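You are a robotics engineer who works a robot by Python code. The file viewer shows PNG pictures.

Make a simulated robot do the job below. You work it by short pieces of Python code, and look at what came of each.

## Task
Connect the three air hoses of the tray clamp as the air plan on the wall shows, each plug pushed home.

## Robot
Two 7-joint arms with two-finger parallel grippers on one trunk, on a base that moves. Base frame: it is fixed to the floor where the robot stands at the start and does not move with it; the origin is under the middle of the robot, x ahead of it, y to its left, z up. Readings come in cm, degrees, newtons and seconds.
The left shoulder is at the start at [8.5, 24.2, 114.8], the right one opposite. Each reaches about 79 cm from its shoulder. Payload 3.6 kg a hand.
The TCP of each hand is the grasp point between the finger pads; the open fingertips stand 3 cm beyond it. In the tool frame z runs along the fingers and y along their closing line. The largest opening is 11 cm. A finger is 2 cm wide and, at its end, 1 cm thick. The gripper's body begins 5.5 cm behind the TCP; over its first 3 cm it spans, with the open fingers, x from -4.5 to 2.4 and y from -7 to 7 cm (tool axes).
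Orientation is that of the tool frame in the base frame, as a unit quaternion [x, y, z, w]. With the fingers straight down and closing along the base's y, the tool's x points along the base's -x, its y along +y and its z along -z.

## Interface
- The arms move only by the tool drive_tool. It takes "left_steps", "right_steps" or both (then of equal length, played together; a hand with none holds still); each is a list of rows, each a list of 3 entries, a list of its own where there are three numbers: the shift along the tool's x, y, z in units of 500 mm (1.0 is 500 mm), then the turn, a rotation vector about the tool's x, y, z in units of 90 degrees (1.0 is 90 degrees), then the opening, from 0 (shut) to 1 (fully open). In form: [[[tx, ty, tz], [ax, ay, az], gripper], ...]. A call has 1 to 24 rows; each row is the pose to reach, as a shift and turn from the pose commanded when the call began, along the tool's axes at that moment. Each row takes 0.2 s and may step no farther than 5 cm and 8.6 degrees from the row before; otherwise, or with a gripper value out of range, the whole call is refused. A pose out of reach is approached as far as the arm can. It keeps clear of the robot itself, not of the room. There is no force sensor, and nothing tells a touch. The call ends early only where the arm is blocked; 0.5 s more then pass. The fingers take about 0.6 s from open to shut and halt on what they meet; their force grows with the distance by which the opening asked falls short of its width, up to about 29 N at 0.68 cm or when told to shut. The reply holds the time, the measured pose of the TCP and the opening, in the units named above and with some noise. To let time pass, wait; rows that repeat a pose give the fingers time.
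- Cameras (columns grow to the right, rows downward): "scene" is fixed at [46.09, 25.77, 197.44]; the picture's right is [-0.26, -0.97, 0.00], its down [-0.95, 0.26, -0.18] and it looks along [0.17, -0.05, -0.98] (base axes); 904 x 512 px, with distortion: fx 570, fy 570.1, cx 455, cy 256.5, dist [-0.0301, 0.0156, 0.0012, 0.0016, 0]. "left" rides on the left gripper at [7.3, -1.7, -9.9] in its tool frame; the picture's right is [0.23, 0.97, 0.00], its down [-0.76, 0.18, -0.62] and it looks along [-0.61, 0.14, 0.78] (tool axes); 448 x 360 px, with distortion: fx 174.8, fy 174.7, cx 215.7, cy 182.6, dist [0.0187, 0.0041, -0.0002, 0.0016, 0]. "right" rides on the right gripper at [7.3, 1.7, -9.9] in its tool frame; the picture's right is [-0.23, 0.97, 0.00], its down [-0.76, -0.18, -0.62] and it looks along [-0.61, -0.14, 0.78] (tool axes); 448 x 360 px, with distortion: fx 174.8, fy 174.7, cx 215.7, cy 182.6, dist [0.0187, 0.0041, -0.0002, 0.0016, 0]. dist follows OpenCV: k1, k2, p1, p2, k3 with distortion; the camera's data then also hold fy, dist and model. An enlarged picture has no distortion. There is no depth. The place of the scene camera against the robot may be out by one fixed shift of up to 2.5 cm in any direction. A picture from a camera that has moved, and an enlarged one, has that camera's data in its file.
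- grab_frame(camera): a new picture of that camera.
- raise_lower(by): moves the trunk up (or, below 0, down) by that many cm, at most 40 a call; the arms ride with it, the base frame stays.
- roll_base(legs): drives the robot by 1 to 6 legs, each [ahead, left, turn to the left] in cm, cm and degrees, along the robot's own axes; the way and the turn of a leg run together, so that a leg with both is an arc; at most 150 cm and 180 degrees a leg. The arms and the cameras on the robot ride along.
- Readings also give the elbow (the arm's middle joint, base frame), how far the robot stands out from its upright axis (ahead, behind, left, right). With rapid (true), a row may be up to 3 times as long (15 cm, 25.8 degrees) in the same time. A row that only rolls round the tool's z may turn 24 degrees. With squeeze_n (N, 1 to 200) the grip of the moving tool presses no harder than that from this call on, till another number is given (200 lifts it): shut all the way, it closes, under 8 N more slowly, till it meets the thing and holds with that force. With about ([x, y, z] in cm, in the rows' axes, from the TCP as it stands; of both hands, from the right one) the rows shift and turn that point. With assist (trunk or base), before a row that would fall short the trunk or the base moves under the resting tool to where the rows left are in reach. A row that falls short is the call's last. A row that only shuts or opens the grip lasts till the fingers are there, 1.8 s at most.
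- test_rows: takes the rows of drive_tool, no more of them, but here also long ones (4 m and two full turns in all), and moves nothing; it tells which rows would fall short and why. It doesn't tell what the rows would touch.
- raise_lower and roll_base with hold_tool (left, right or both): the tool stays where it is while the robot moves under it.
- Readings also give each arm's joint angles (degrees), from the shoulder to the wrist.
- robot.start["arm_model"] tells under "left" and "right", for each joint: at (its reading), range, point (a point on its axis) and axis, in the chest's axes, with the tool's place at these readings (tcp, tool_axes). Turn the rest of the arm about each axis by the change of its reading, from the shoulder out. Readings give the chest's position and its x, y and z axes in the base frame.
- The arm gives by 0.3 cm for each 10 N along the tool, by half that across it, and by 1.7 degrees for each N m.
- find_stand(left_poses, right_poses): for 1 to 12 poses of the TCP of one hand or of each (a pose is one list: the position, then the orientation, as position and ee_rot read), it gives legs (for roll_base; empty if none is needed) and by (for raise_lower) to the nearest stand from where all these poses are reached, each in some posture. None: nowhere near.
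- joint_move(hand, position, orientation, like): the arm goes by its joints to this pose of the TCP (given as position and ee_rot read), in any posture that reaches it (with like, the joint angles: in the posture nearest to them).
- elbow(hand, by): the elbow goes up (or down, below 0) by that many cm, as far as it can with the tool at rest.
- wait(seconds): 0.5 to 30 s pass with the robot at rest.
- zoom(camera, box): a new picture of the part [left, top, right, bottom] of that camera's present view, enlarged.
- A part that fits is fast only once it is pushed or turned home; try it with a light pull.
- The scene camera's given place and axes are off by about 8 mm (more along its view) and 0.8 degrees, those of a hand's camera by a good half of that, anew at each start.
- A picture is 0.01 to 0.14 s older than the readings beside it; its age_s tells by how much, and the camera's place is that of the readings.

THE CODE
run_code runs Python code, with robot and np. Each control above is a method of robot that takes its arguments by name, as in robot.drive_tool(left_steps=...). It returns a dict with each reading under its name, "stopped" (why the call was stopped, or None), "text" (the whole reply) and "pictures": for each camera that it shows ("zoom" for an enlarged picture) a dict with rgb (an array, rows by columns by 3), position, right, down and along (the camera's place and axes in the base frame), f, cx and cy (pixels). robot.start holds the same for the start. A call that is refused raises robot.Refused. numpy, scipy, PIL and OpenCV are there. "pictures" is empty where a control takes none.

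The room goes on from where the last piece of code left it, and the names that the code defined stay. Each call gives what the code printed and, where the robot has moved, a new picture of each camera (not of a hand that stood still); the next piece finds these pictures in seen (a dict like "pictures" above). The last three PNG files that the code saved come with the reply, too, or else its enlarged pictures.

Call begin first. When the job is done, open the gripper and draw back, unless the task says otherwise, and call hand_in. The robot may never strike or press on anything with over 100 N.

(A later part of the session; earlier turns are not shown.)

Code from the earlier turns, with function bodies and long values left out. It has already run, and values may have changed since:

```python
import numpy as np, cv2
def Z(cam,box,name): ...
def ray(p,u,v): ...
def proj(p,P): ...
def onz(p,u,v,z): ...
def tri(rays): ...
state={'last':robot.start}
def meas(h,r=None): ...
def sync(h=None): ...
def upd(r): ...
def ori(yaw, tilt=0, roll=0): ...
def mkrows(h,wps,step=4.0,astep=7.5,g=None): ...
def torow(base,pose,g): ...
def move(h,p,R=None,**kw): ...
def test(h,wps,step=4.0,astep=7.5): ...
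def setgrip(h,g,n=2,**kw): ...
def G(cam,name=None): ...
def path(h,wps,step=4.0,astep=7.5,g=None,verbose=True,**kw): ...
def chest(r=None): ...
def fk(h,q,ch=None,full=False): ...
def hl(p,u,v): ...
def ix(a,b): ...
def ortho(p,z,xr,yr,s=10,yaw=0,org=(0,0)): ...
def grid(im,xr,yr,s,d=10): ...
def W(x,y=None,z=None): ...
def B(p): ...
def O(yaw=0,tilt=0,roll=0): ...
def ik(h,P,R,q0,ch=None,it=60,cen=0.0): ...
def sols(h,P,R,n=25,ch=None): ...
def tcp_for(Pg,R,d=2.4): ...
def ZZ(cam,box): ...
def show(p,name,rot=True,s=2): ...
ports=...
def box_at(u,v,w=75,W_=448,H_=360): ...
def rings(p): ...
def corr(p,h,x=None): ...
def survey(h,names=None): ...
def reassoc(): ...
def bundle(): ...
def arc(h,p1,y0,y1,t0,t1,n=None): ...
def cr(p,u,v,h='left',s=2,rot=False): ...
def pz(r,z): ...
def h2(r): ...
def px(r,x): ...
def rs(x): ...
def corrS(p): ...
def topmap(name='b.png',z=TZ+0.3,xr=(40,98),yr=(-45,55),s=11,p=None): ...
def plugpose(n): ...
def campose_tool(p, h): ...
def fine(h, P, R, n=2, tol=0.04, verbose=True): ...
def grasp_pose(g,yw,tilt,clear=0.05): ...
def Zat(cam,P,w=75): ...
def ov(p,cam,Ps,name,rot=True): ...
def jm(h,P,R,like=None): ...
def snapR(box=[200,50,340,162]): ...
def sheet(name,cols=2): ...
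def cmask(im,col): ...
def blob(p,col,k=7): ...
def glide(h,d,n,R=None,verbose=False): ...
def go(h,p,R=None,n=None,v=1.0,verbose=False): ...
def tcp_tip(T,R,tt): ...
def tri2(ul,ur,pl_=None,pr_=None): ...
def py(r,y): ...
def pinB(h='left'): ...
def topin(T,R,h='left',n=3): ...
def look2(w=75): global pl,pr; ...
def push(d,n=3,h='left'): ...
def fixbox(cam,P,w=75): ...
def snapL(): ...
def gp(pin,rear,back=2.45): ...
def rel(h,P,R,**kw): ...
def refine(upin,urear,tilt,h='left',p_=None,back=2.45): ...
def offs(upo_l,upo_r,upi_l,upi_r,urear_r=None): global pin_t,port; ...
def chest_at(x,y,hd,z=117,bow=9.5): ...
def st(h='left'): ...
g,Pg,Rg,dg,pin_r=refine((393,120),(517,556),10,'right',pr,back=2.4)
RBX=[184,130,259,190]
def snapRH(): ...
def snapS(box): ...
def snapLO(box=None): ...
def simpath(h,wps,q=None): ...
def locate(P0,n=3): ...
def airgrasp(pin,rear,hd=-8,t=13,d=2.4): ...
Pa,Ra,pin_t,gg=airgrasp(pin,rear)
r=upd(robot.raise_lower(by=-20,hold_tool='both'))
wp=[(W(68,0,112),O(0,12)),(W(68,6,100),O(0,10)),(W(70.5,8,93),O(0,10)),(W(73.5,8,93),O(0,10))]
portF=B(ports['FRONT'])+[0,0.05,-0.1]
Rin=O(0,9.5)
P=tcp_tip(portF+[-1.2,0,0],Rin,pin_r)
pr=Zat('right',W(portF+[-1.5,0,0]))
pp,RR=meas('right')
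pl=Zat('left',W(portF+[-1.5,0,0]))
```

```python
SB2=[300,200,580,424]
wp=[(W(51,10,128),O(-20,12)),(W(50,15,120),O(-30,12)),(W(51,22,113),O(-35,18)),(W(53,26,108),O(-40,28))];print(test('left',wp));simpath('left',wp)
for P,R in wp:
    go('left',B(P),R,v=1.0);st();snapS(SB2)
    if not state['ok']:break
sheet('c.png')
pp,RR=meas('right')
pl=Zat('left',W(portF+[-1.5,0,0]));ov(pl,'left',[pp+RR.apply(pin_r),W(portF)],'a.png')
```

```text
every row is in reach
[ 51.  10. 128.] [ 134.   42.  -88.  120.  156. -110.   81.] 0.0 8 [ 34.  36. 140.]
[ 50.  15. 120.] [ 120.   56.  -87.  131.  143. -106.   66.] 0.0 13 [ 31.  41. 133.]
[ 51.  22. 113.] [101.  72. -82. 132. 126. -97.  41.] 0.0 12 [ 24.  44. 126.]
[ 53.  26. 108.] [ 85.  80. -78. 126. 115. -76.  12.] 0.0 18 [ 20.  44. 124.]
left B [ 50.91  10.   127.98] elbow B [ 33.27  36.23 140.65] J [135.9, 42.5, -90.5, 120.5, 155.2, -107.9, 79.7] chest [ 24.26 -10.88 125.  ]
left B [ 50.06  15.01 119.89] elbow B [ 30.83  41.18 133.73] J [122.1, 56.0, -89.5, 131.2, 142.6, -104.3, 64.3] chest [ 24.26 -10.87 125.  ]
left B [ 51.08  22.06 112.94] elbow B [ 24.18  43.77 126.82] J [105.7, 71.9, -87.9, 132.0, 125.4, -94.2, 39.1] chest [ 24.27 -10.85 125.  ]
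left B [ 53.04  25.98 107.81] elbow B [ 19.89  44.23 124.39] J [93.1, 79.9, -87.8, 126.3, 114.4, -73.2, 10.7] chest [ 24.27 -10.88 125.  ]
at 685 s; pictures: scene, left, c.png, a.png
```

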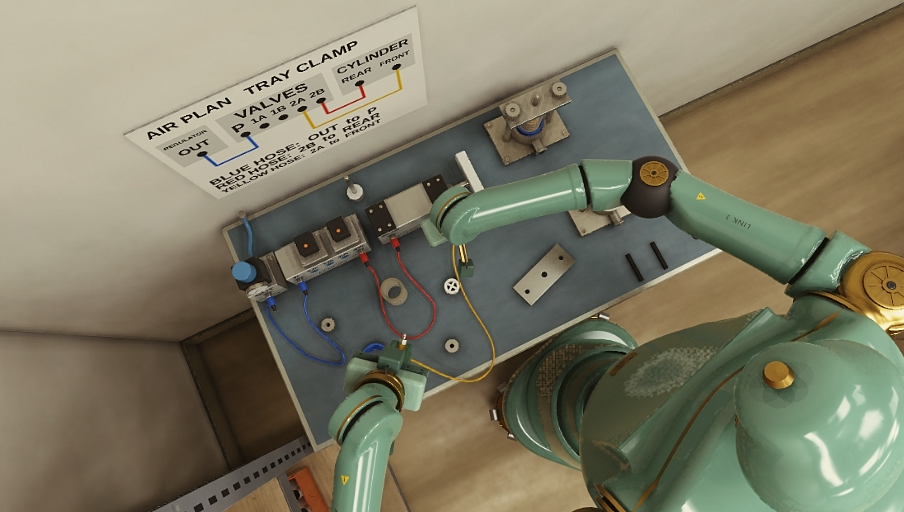

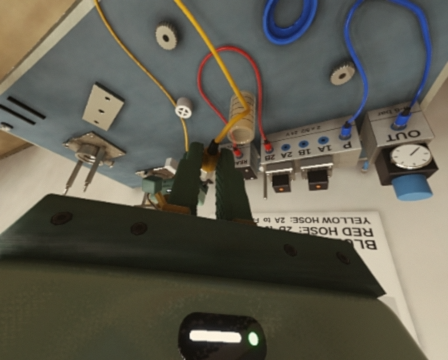

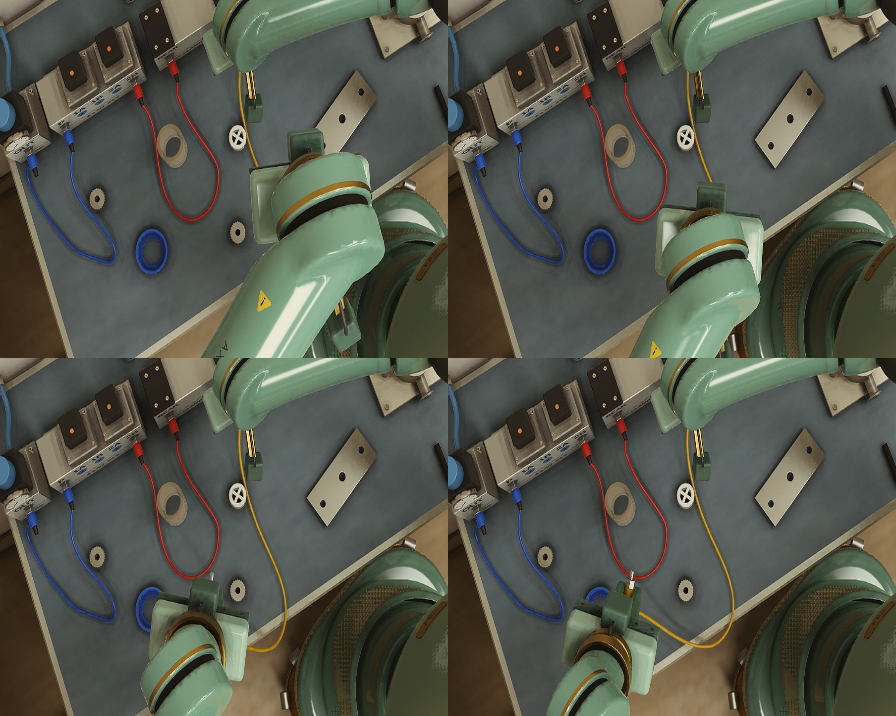

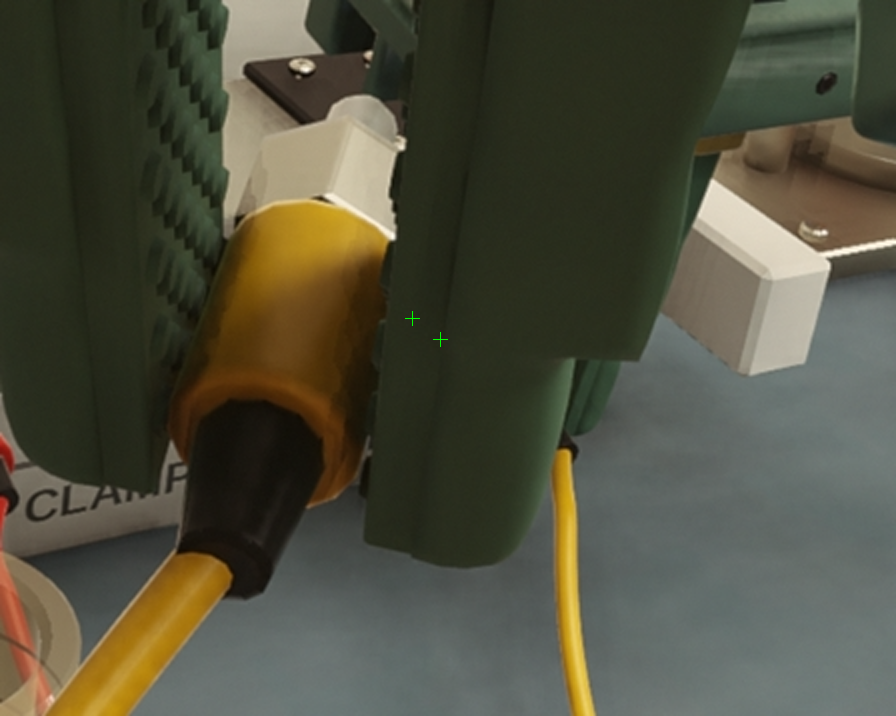

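```python
go('left',(61,29,103),O(-10,20),v=1.0);st()
upd(robot.wait(seconds=0.5))
pp,RR=meas('right')
pl=Zat('left',W(portF+[-1.5,0,0]));ov(pl,'left',[pp+RR.apply(pin_r),W(portF)],'a.png')
pr=Zat('right',W(portF+[-1.5,0,0]));ov(pr,'right',[pp+RR.apply(pin_r),W(portF)],'b.png')
```

```text
left B [ 61.02  28.98 102.79] elbow B [ 28.74  42.65 123.47] J [91.3, 63.6, -92.2, 110.5, 100.5, -78.7, 46.5] chest [ 24.28 -10.87 125.  ]
at 688 s; pictures: scene, left, a.png, b.png
```

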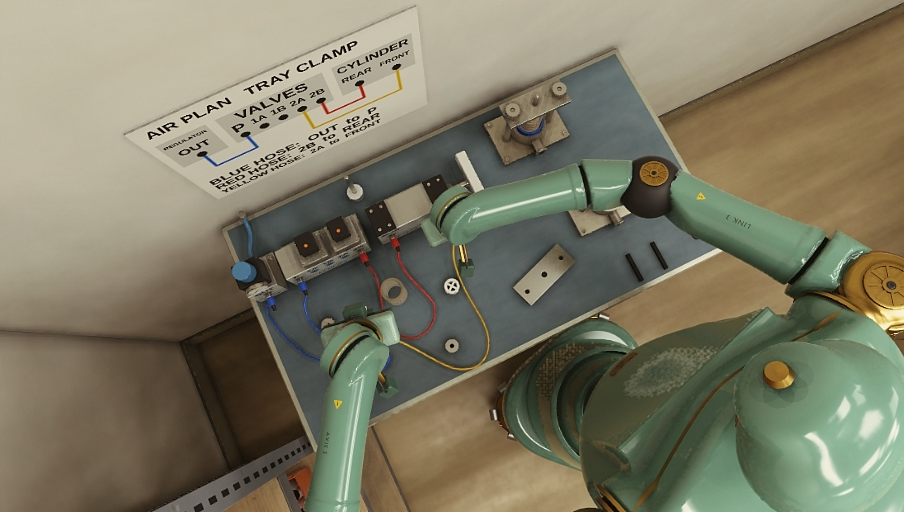

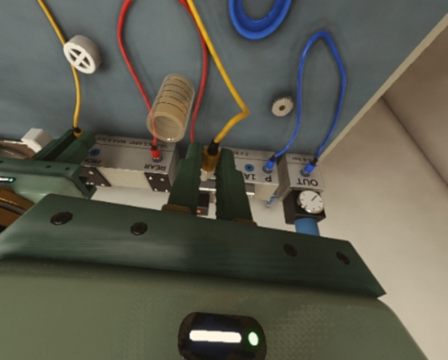

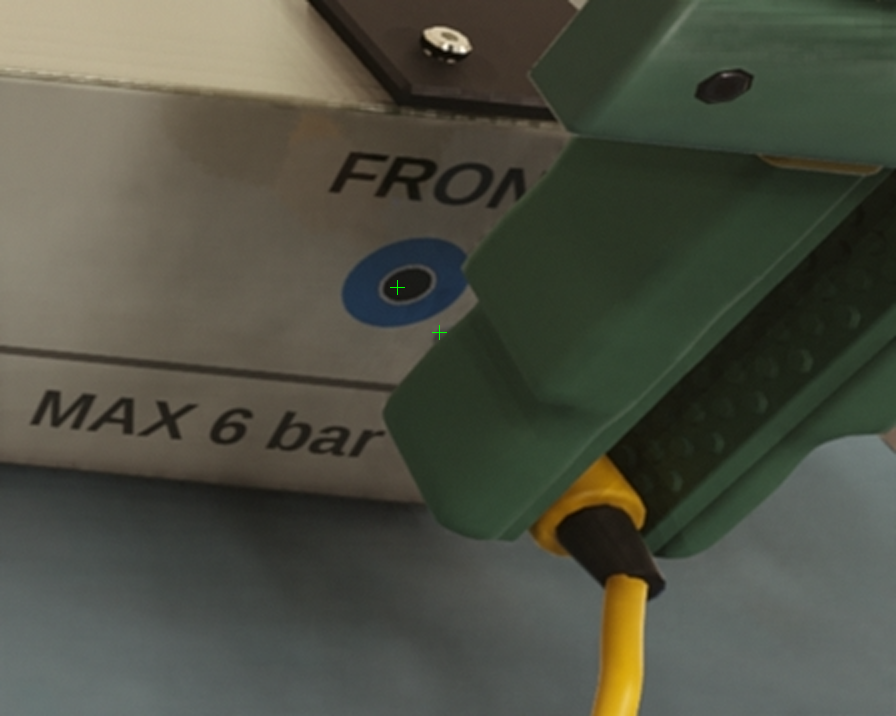

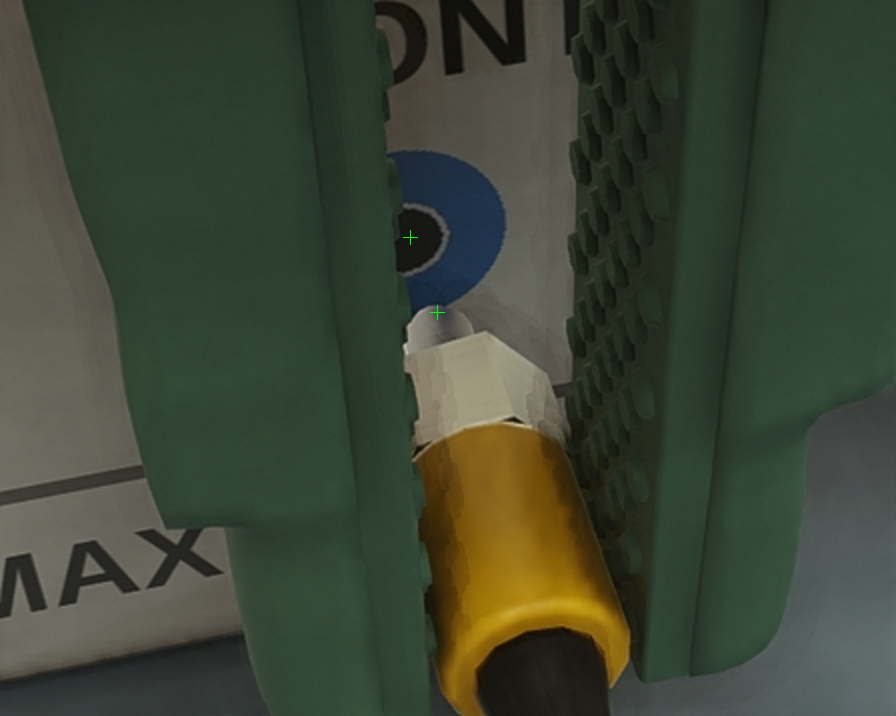

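```python
pr2=ZZ('right',RBX);show(pr2,'b.png')
port,e=tri2((407,284),(402,240));print('port',port,e)
```

```text
port [75.16  8.19 90.61] [0.03 0.03]
at 688 s; pictures: b.png
```

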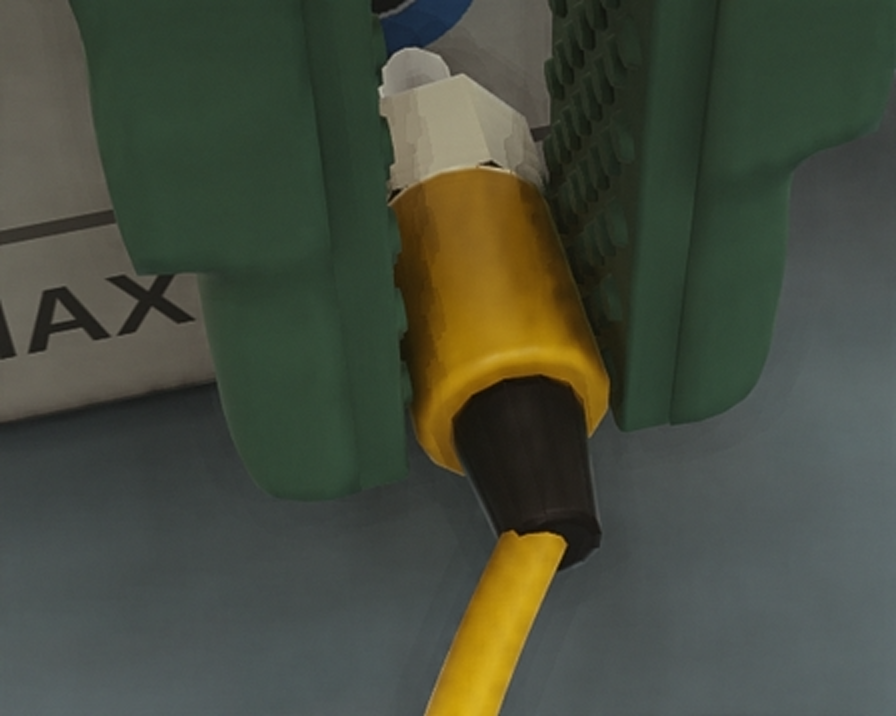

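```python
rear,e=tri2((637,584),(551,540),pl,pr2);print('rear',rear,e)
o_,d_=cr(pr,439,338,'right',rot=True);o_,d_=B(o_),B(d_)
ts=np.linspace(10,22,1201);Ps=o_+ts[:,None]*d_;k=np.argmin(np.abs(np.linalg.norm(Ps-rear,axis=1)-4.28)+(Ps[:,0]<rear[0])*9);pin=Ps[k]
print('pin',pin,'axis',(pin-rear)/4.28,'diff',pin-port)
pp,RR=meas('right');print('pin tool',RR.inv().apply(W(pin)-pp),'rear tool',RR.inv().apply(W(rear)-pp))
# alternative: plug level at the pick-up height
ot,dt=RR.inv().apply(W(o_)-pp),RR.inv().apply(W(d_));pt=ot+dt*(3.14-ot[2])/dt[2];print(pt,B(pp+RR.apply(pt))-px(cr(pr,402,240,'right',rot=True),75.42))
```

```text
rear [69.77  8.17 90.54] [0.02 0.02]
pin [74.05  8.12 90.47] axis [ 1.   -0.01 -0.02] diff [-1.11 -0.07 -0.14]
pin tool [-2.04  0.05  2.95] rear tool [2.17 0.1  2.18]
[-2.19  0.02  3.14] [-1.19 -0.06 -0.05]
at 688 s; pictures: none, as the robot has not moved
```

```python
pin_tL=pin_t.copy()
pin_t=np.array([-2.11,0.03,3.04]);port=pinB('right')+[1.15,0.065,0.1];print(port)
push((0.7,0.065,0.1),h='right');snapRH()
push((0.3,0,0),h='right');snapRH()
push((0.3,0,0),h='right');snapRH();sheet('c.png',3)
```

```text
[75.28  8.17 90.5 ]
pin-port [-0.52 -0.16 -0.01] lag [-0.09  0.    0.08] rot [-0.14 -0.09 -0.19] w 1.27
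pin-port [-0.31 -0.02 -0.09] lag [-0.   -0.14  0.16] rot [-0.15 -0.09 -0.08] w 1.27
pin-port [-0.19  0.03 -0.15] lag [ 0.15 -0.19  0.2 ] rot [-0.21  0.38 -0.21] w 1.27
at 691 s; pictures: scene, right, c.png
```

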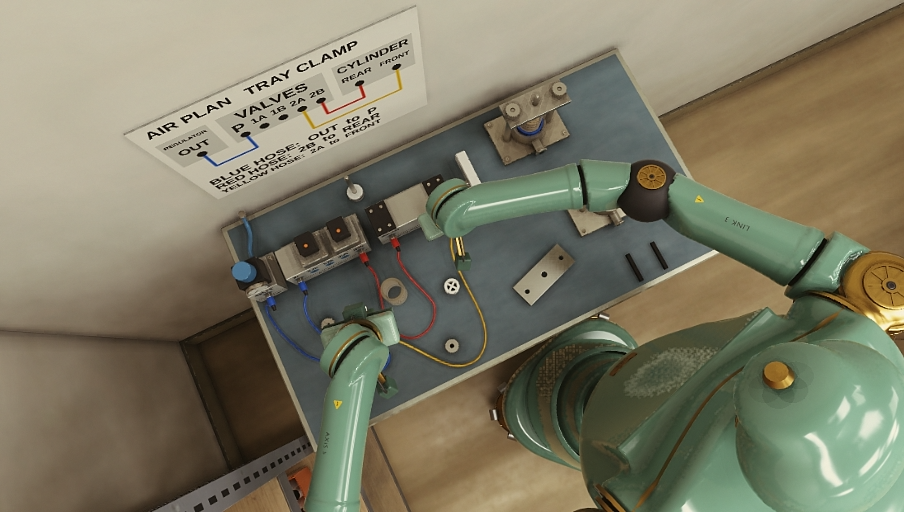

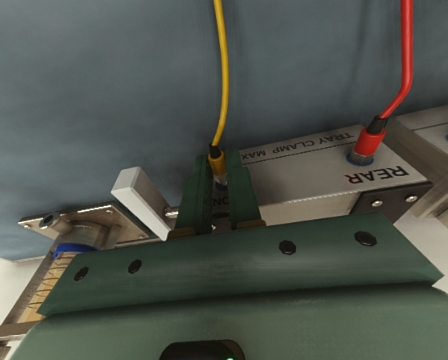

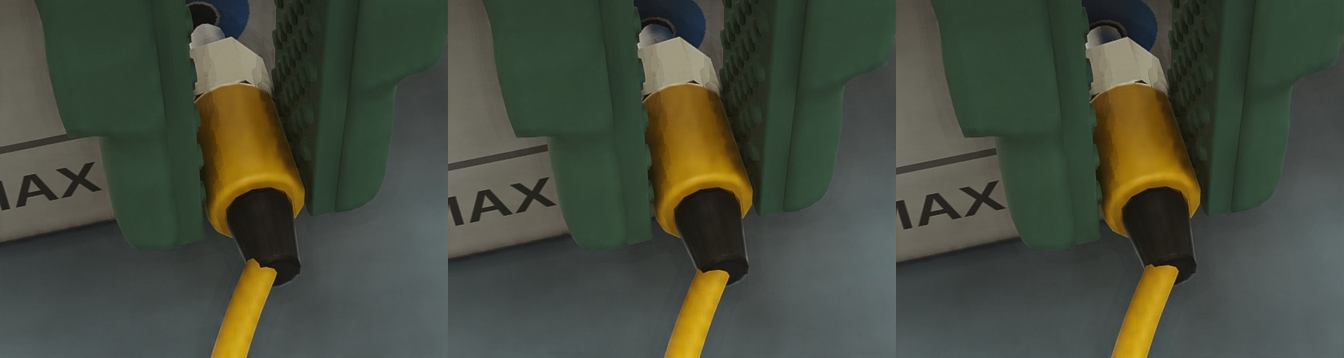

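```python
push((0.3,0.03,-0.05),h='right');snapRH()
for d in (0.3,0.3):
    push((d,0,0),h='right');snapRH()
sheet('c.png',3)
```

```text
pin-port [ 0.1  -0.12  0.03] lag [ 0.17 -0.02 -0.03] rot [-0.2   0.38 -0.32] w 1.27
pin-port [ 0.13 -0.04 -0.12] lag [ 0.42 -0.08  0.11] rot [-0.09  0.6  -0.09] w 1.27
pin-port [ 0.3   0.1  -0.11] lag [ 0.55 -0.22  0.09] rot [-0.07  0.71 -0.2 ] w 1.27
at 693 s; pictures: scene, right, c.png
```

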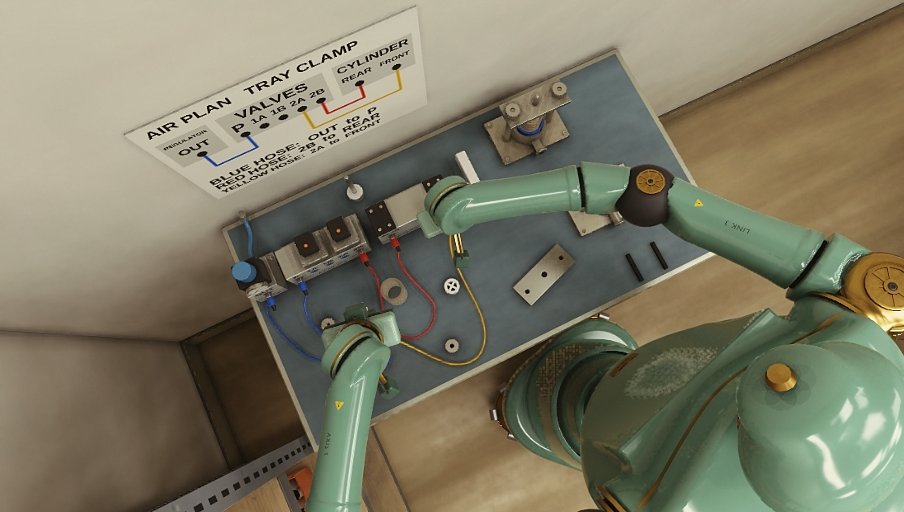

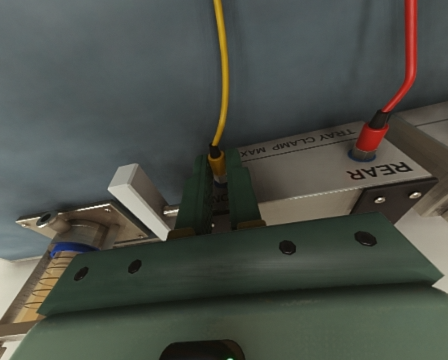

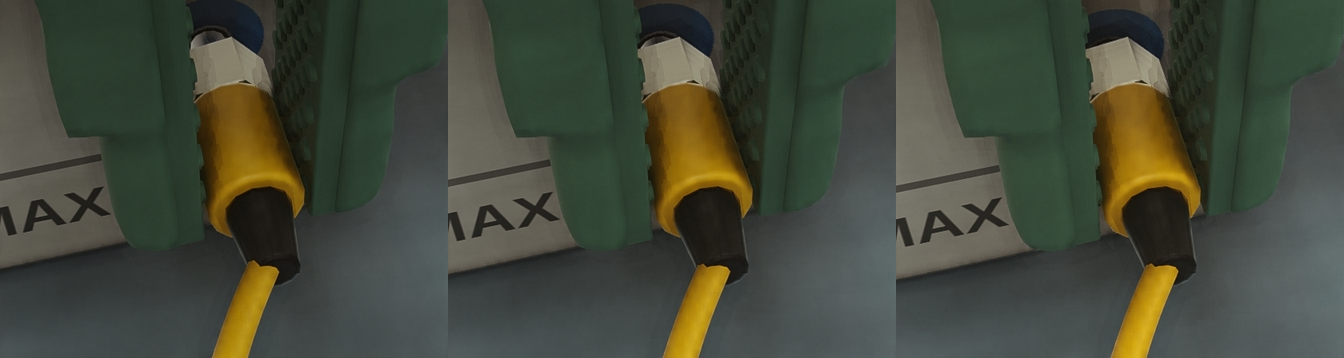

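```python
for d in (0.25,0.2,0.15,0.12):
    push((d,0,0),h='right');snapRH()
sheet('c.png',2)
```

```text
pin-port [ 0.61  0.01 -0.04] lag [ 0.5  -0.15  0.03] rot [-0.31  0.51 -0.33] w 1.27
pin-port [ 0.61  0.   -0.04] lag [ 0.69 -0.15  0.02] rot [-0.4   0.74 -0.34] w 1.27
pin-port [ 0.61  0.03 -0.04] lag [ 0.82 -0.16  0.01] rot [-0.27  1.08 -0.1 ] w 1.27
pin-port [ 0.62  0.02 -0.05] lag [ 0.93 -0.16  0.01] rot [-0.25  1.19 -0.21] w 1.27
at 696 s; pictures: scene, right, c.png
```

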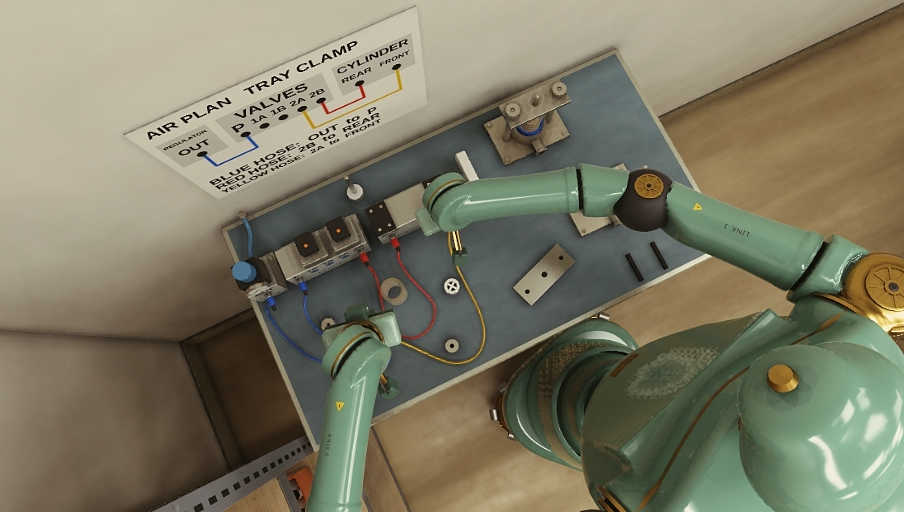

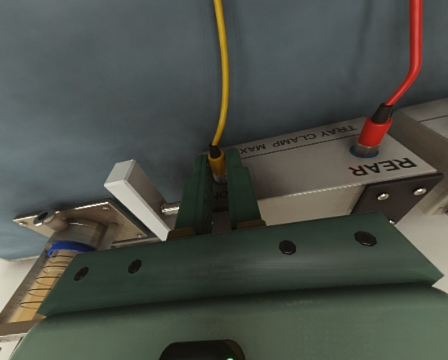

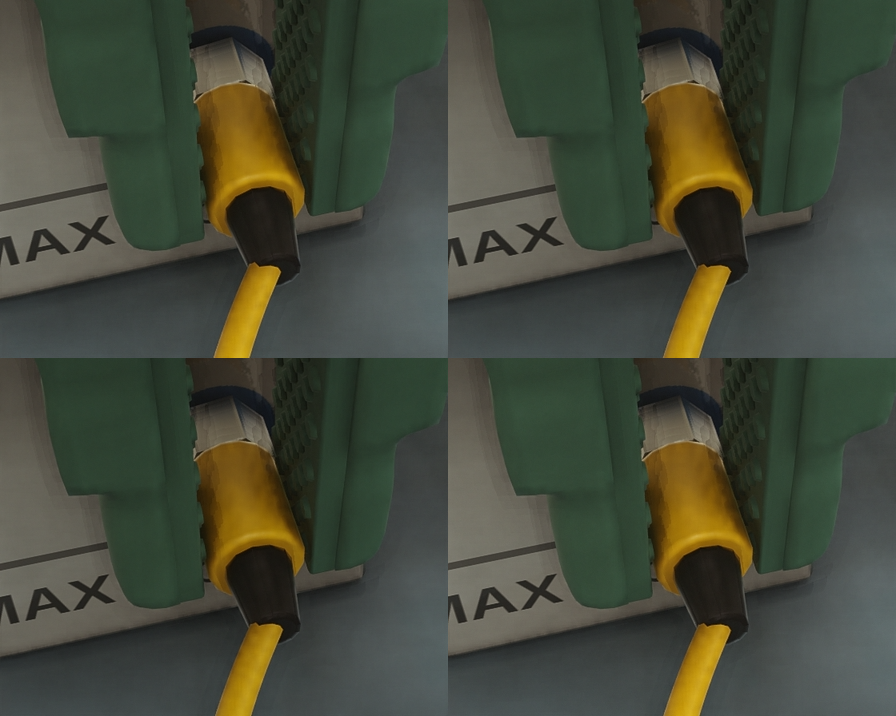

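```python
push((-0.8,0.05,0),h='right');push((-0.35,0,0),h='right');push((0.25,0,0),h='right')
setgrip('right',0.28,n=3)
glide('right',(-1.2,0,6),6);st('right')
wp=[(W(67,3,106),O(20,18)),(W(65,3,105),O(72,38))];print(test('right',wp));path('right',wp,g=1.0,step=2.5);st('right')
upd(robot.wait(seconds=0.5))
p=Zat('right',W(74,8,90.4));show(p,'a.png')
p=Zat('left',W(74,8,90.4));show(p,'b.png')
```

```text
pin-port [ 0.61  0.01 -0.05] lag [ 0.17 -0.1   0.04] rot [-0.31  0.51 -0.33] w 1.27
pin-port [ 0.61  0.02 -0.05] lag [-0.15 -0.1   0.07] rot [-0.14 -0.09 -0.19] w 1.27
pin-port [ 0.61  0.01 -0.05] lag [ 0.09 -0.1   0.06] rot [-0.25  0.03 -0.2 ] w 1.27
right width 3.07 None
right B [72.28  8.18 99.13] elbow B [ 59.85 -19.16 119.88] J [86.2, -7.6, -88.4, 53.9, 103.5, -102.4, 109.2] chest [ 24.12 -10.73 124.94]
every row is in reach
right at [ 63.27  15.13 105.  ] err [-0.04  0.11  0.  ] rot err [-0.29 -0.14 -0.22] w 11.04 J [76.5, 24.8, -77.4, 110.5, 80.2, -77.8, 49.7]
right B [ 64.98   3.12 105.  ] elbow B [ 62.25 -36.82 115.77] J [76.5, 24.8, -77.4, 110.5, 80.2, -77.8, 49.7] chest [ 24.11 -10.75 124.94]
at 704 s; pictures: scene, right, a.png, b.png
```

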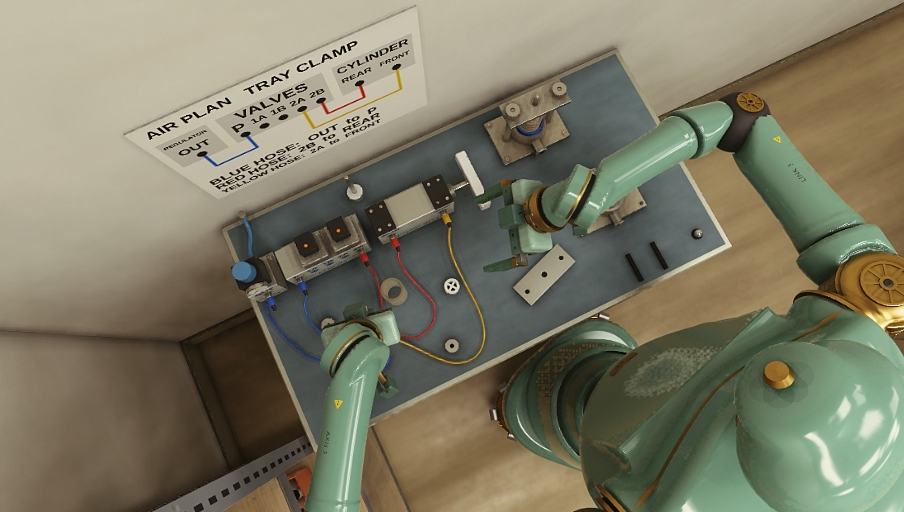

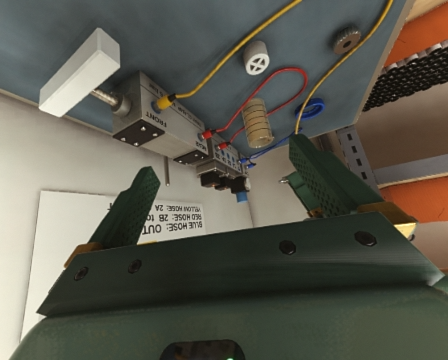

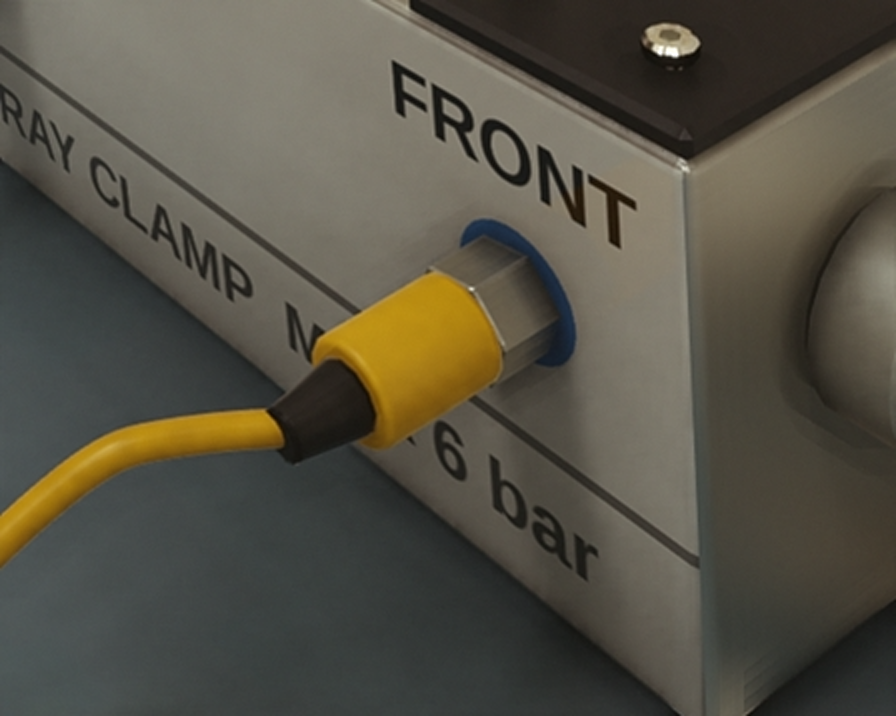

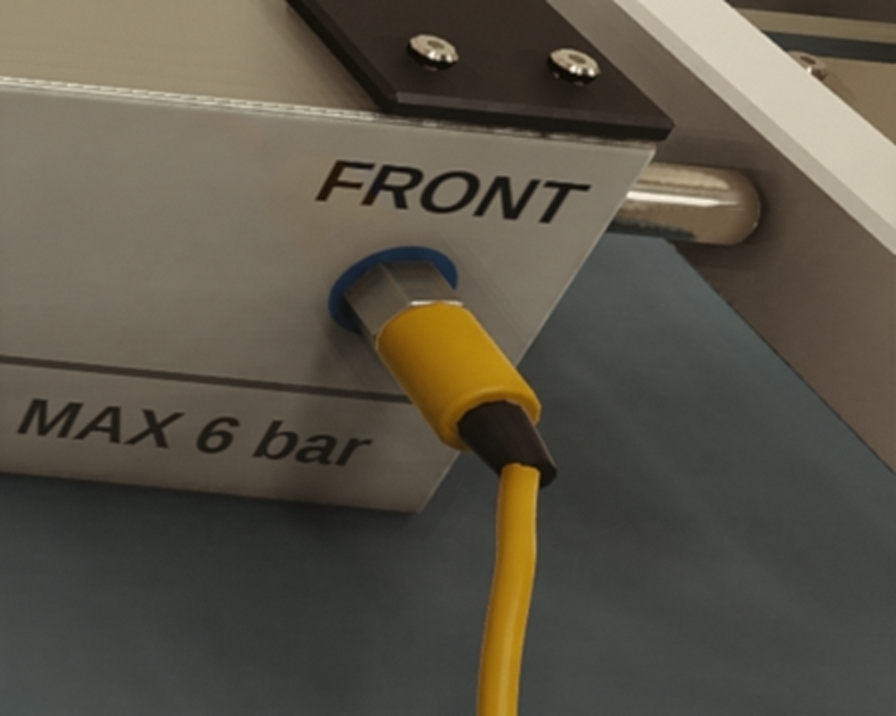

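```python
pin_t=pin_tL.copy();port=B(ports['2A'])+[0,0.08,-0.1];Rin=O(0,13)
go('left',(66,29.5,98),O(0,14),v=0.9);snapS(SB2)
go('left',B(tcp_tip(port+[-2.5,0.3,1.5],Rin,pin_t)),Rin,v=0.7);snapS(SB2)
topin(port+[-1.5,0,0],Rin,n=1);upd(robot.wait(seconds=0.5));st();look2();sheet('c.png')
```

```text
fine err B [ 0.04  0.02 -0.04] [-0.01  0.31  0.28]
pin-port [-1.48  0.04 -0.05]
left B [70.89 29.01 92.65] elbow B [ 39.81  36.2  118.87] J [83.1, 39.1, -95.1, 74.4, 99.4, -74.5, 44.4] chest [ 24.23 -10.87 125.12]
at 711 s; pictures: scene, left, a.png, b.png, c.png
```

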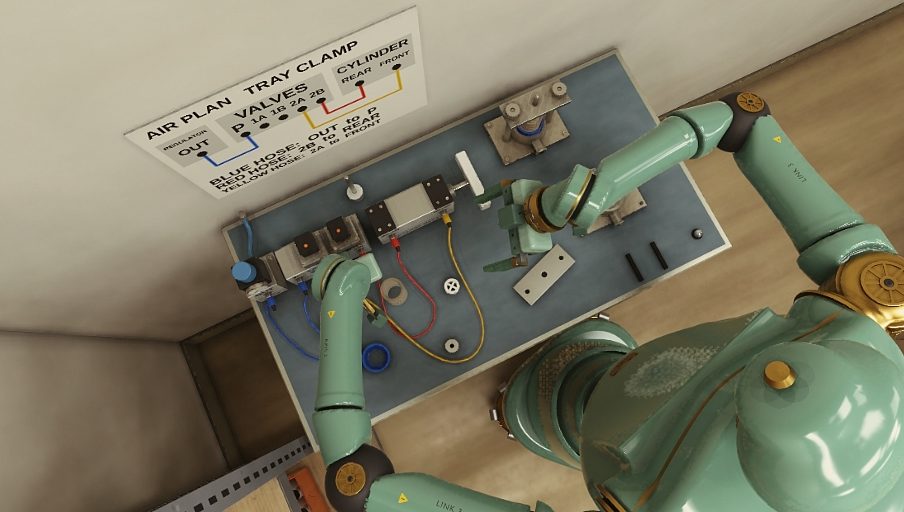

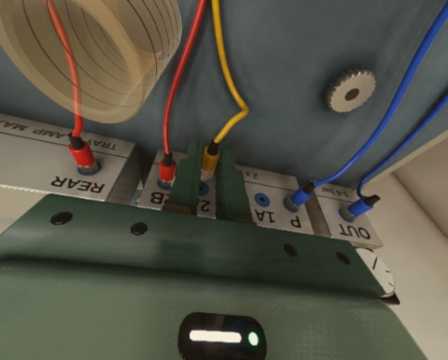

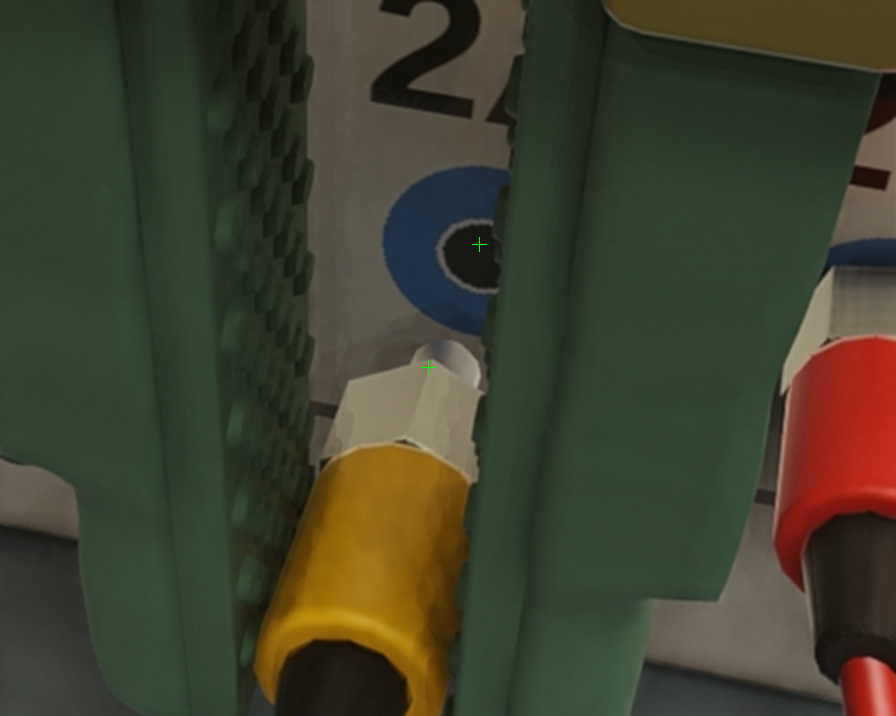

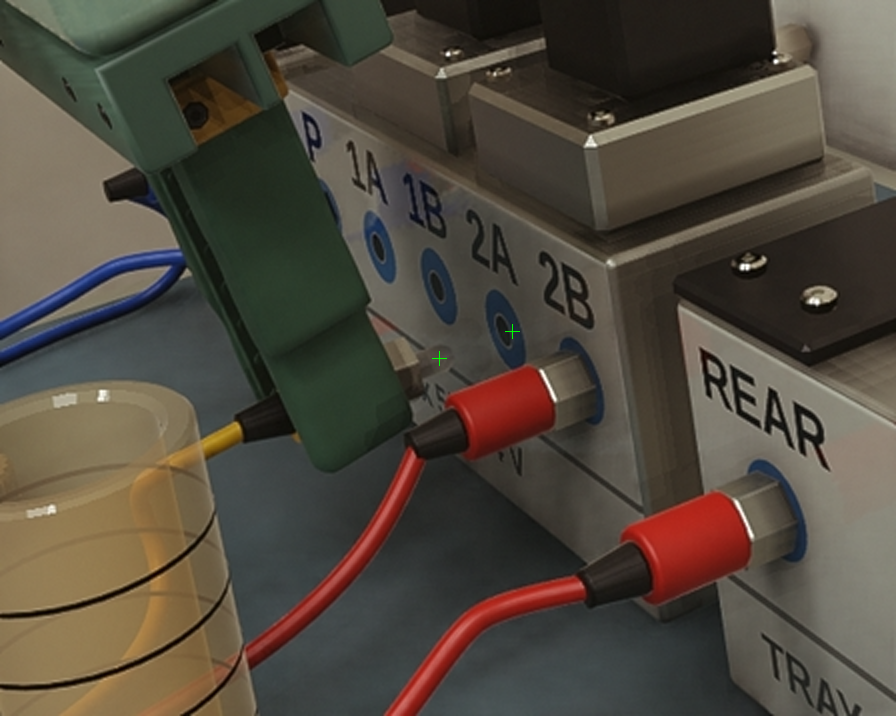

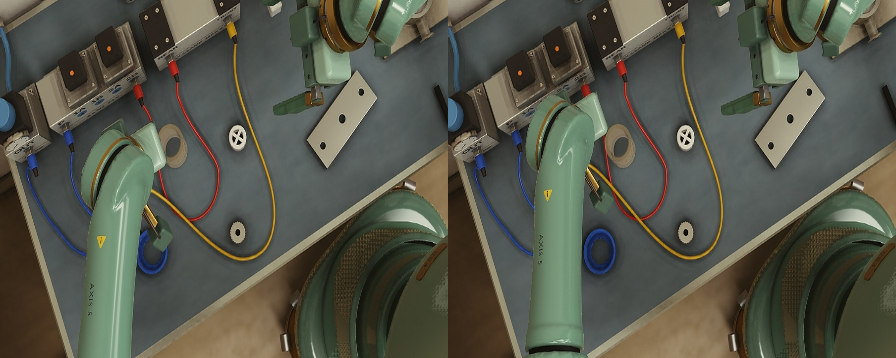

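```python
d=offs((484,256),(505,329),(446,374),(439,359),(238,428))
a_=py(cr(pr,238,428,'right',rot=True),(port+d)[1]);b_=py(cr(pr,439,359,'right',rot=True),(port+d)[1]);sl=np.degrees(np.arctan2(b_[2]-a_[2],b_[0]-a_[0]))
Rin=O(0,13-np.clip(sl,-2,2))
topin(port+[-0.85,0,0],Rin,n=1);upd(robot.wait(seconds=0.5));look2()
```

```text
port [75.23 28.85 90.44] pin [73.75 28.88 90.33] diff [-1.49  0.03 -0.11] [0.04 0.04] [0.01 0.01]
pin_t [-2.28 -0.15  2.89]
slope up -0.9986155430441285 4.265457804362584
fine err B [-0.08  0.12  0.12] [-0.15 -0.32  0.14]
pin-port [-0.91  0.12  0.13]
at 713 s; pictures: scene, left, a.png, b.png
```

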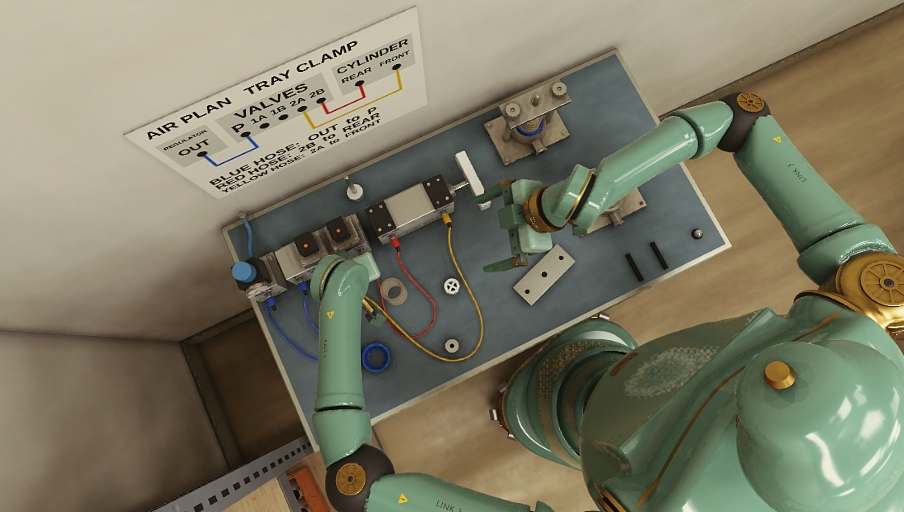

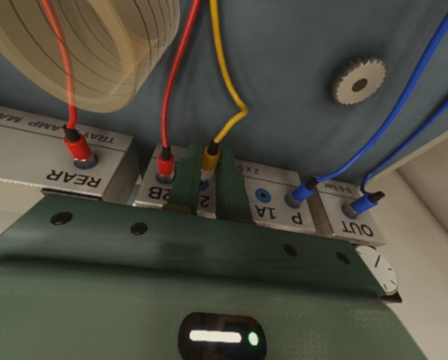

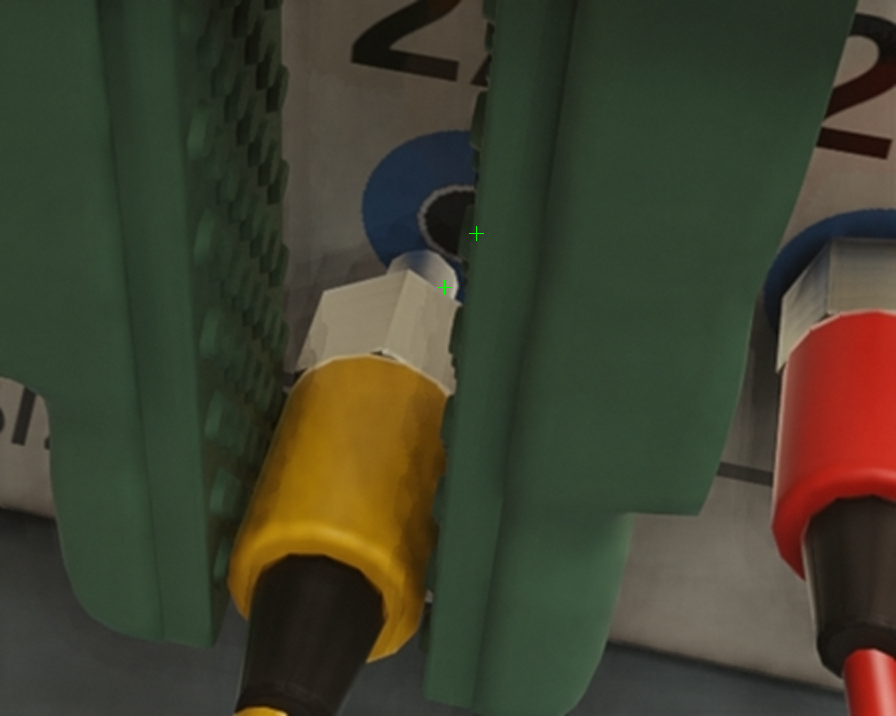

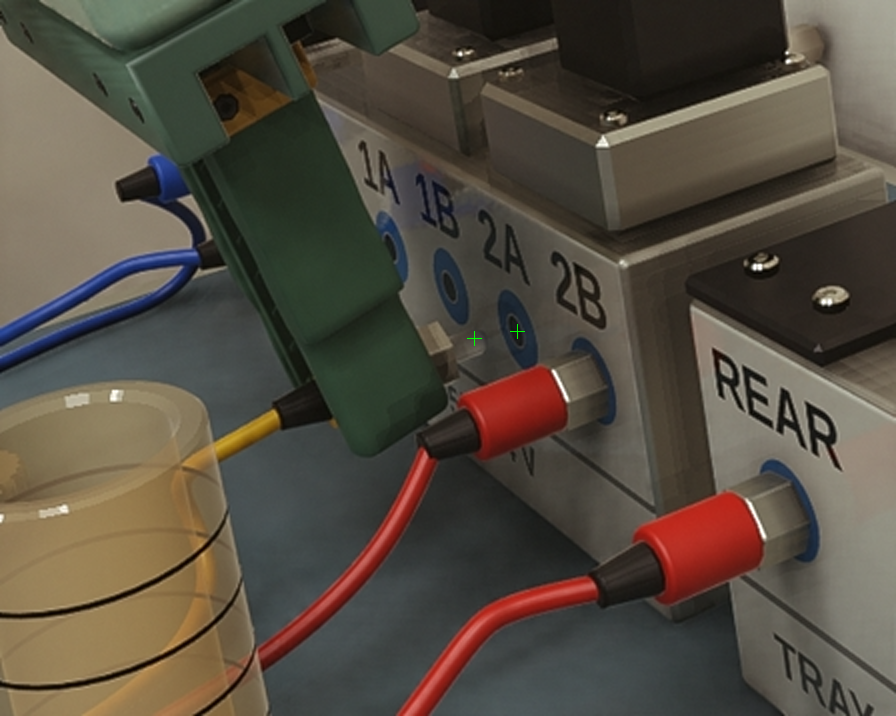

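```python
d=offs((467,222),(517,330),(422,285),(474,345),(278,415)); print(d)
st('left')
```

```text
port [75.29 28.93 90.45] pin [74.41 29.13 90.4 ] diff [-0.88  0.19 -0.05] [0.03 0.03] [0.07 0.07]
pin_t [-2.32  0.02  3.08]
slope up -0.1870774519150593 4.245167077323399
[-0.88  0.19 -0.05]
left B [71.41 29.11 92.81] elbow B [ 39.78  36.29 119.06] J [82.7, 39.1, -94.5, 73.9, 98.3, -72.8, 43.5] chest [ 24.22 -10.87 125.13]
at 713 s; pictures: none, as the robot has not moved
```

```python
push((-d[0]-0.45,-d[1],-d[2]));snapL()
look2()
```

```text
pin-port [-0.32  0.13 -0.02] lag [-0.11 -0.01  0.13] rot [-0.27 -0.12 -0.15] w 1.29
at 714 s; pictures: scene, left, a.png, b.png
```

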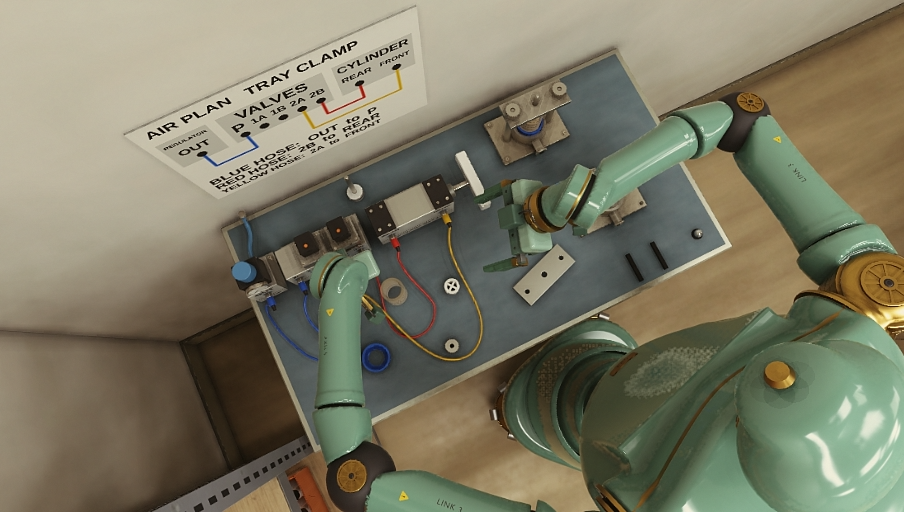

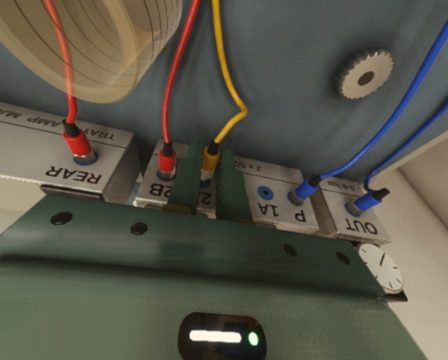

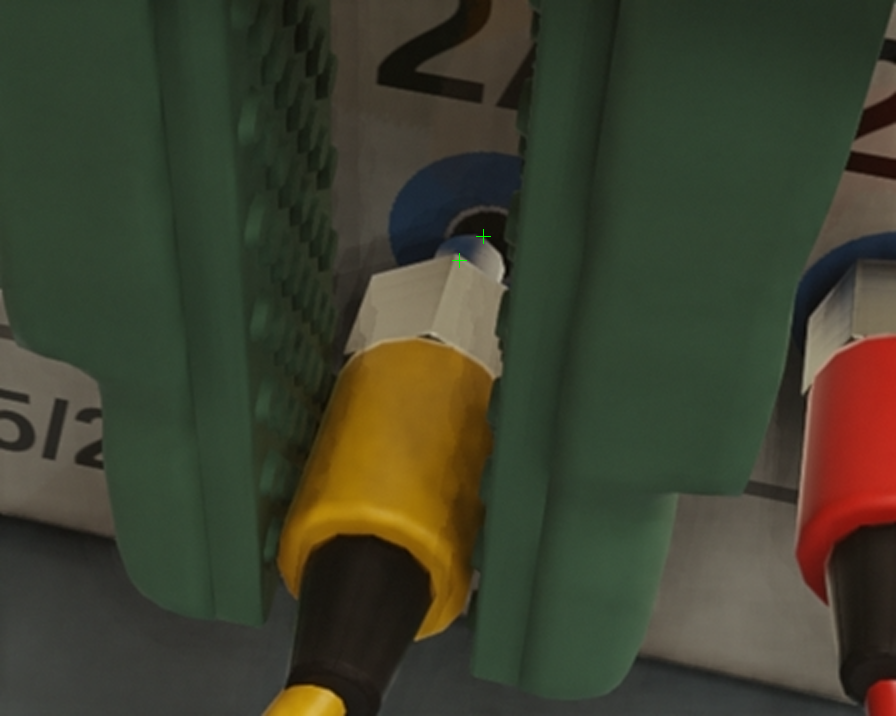

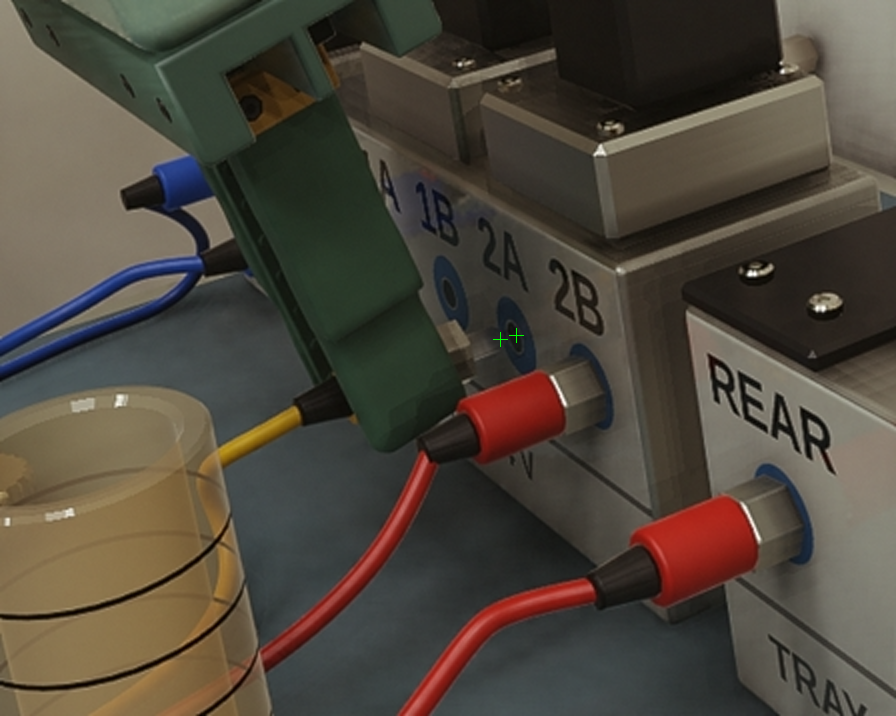

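```python
push((0.3,-0.04,0));snapL()
push((0.3,0,0));snapL()
sheet('c.png',3)
look2()
```

```text
pin-port [-0.08  0.07 -0.05] lag [-0.05  0.03  0.15] rot [-0.16 -0.01 -0.02] w 1.29
pin-port [ 0.15 -0.05 -0.08] lag [0.01 0.13 0.18] rot [-0.27  0.11 -0.04] w 1.29
at 716 s; pictures: scene, left, c.png, a.png, b.png
```

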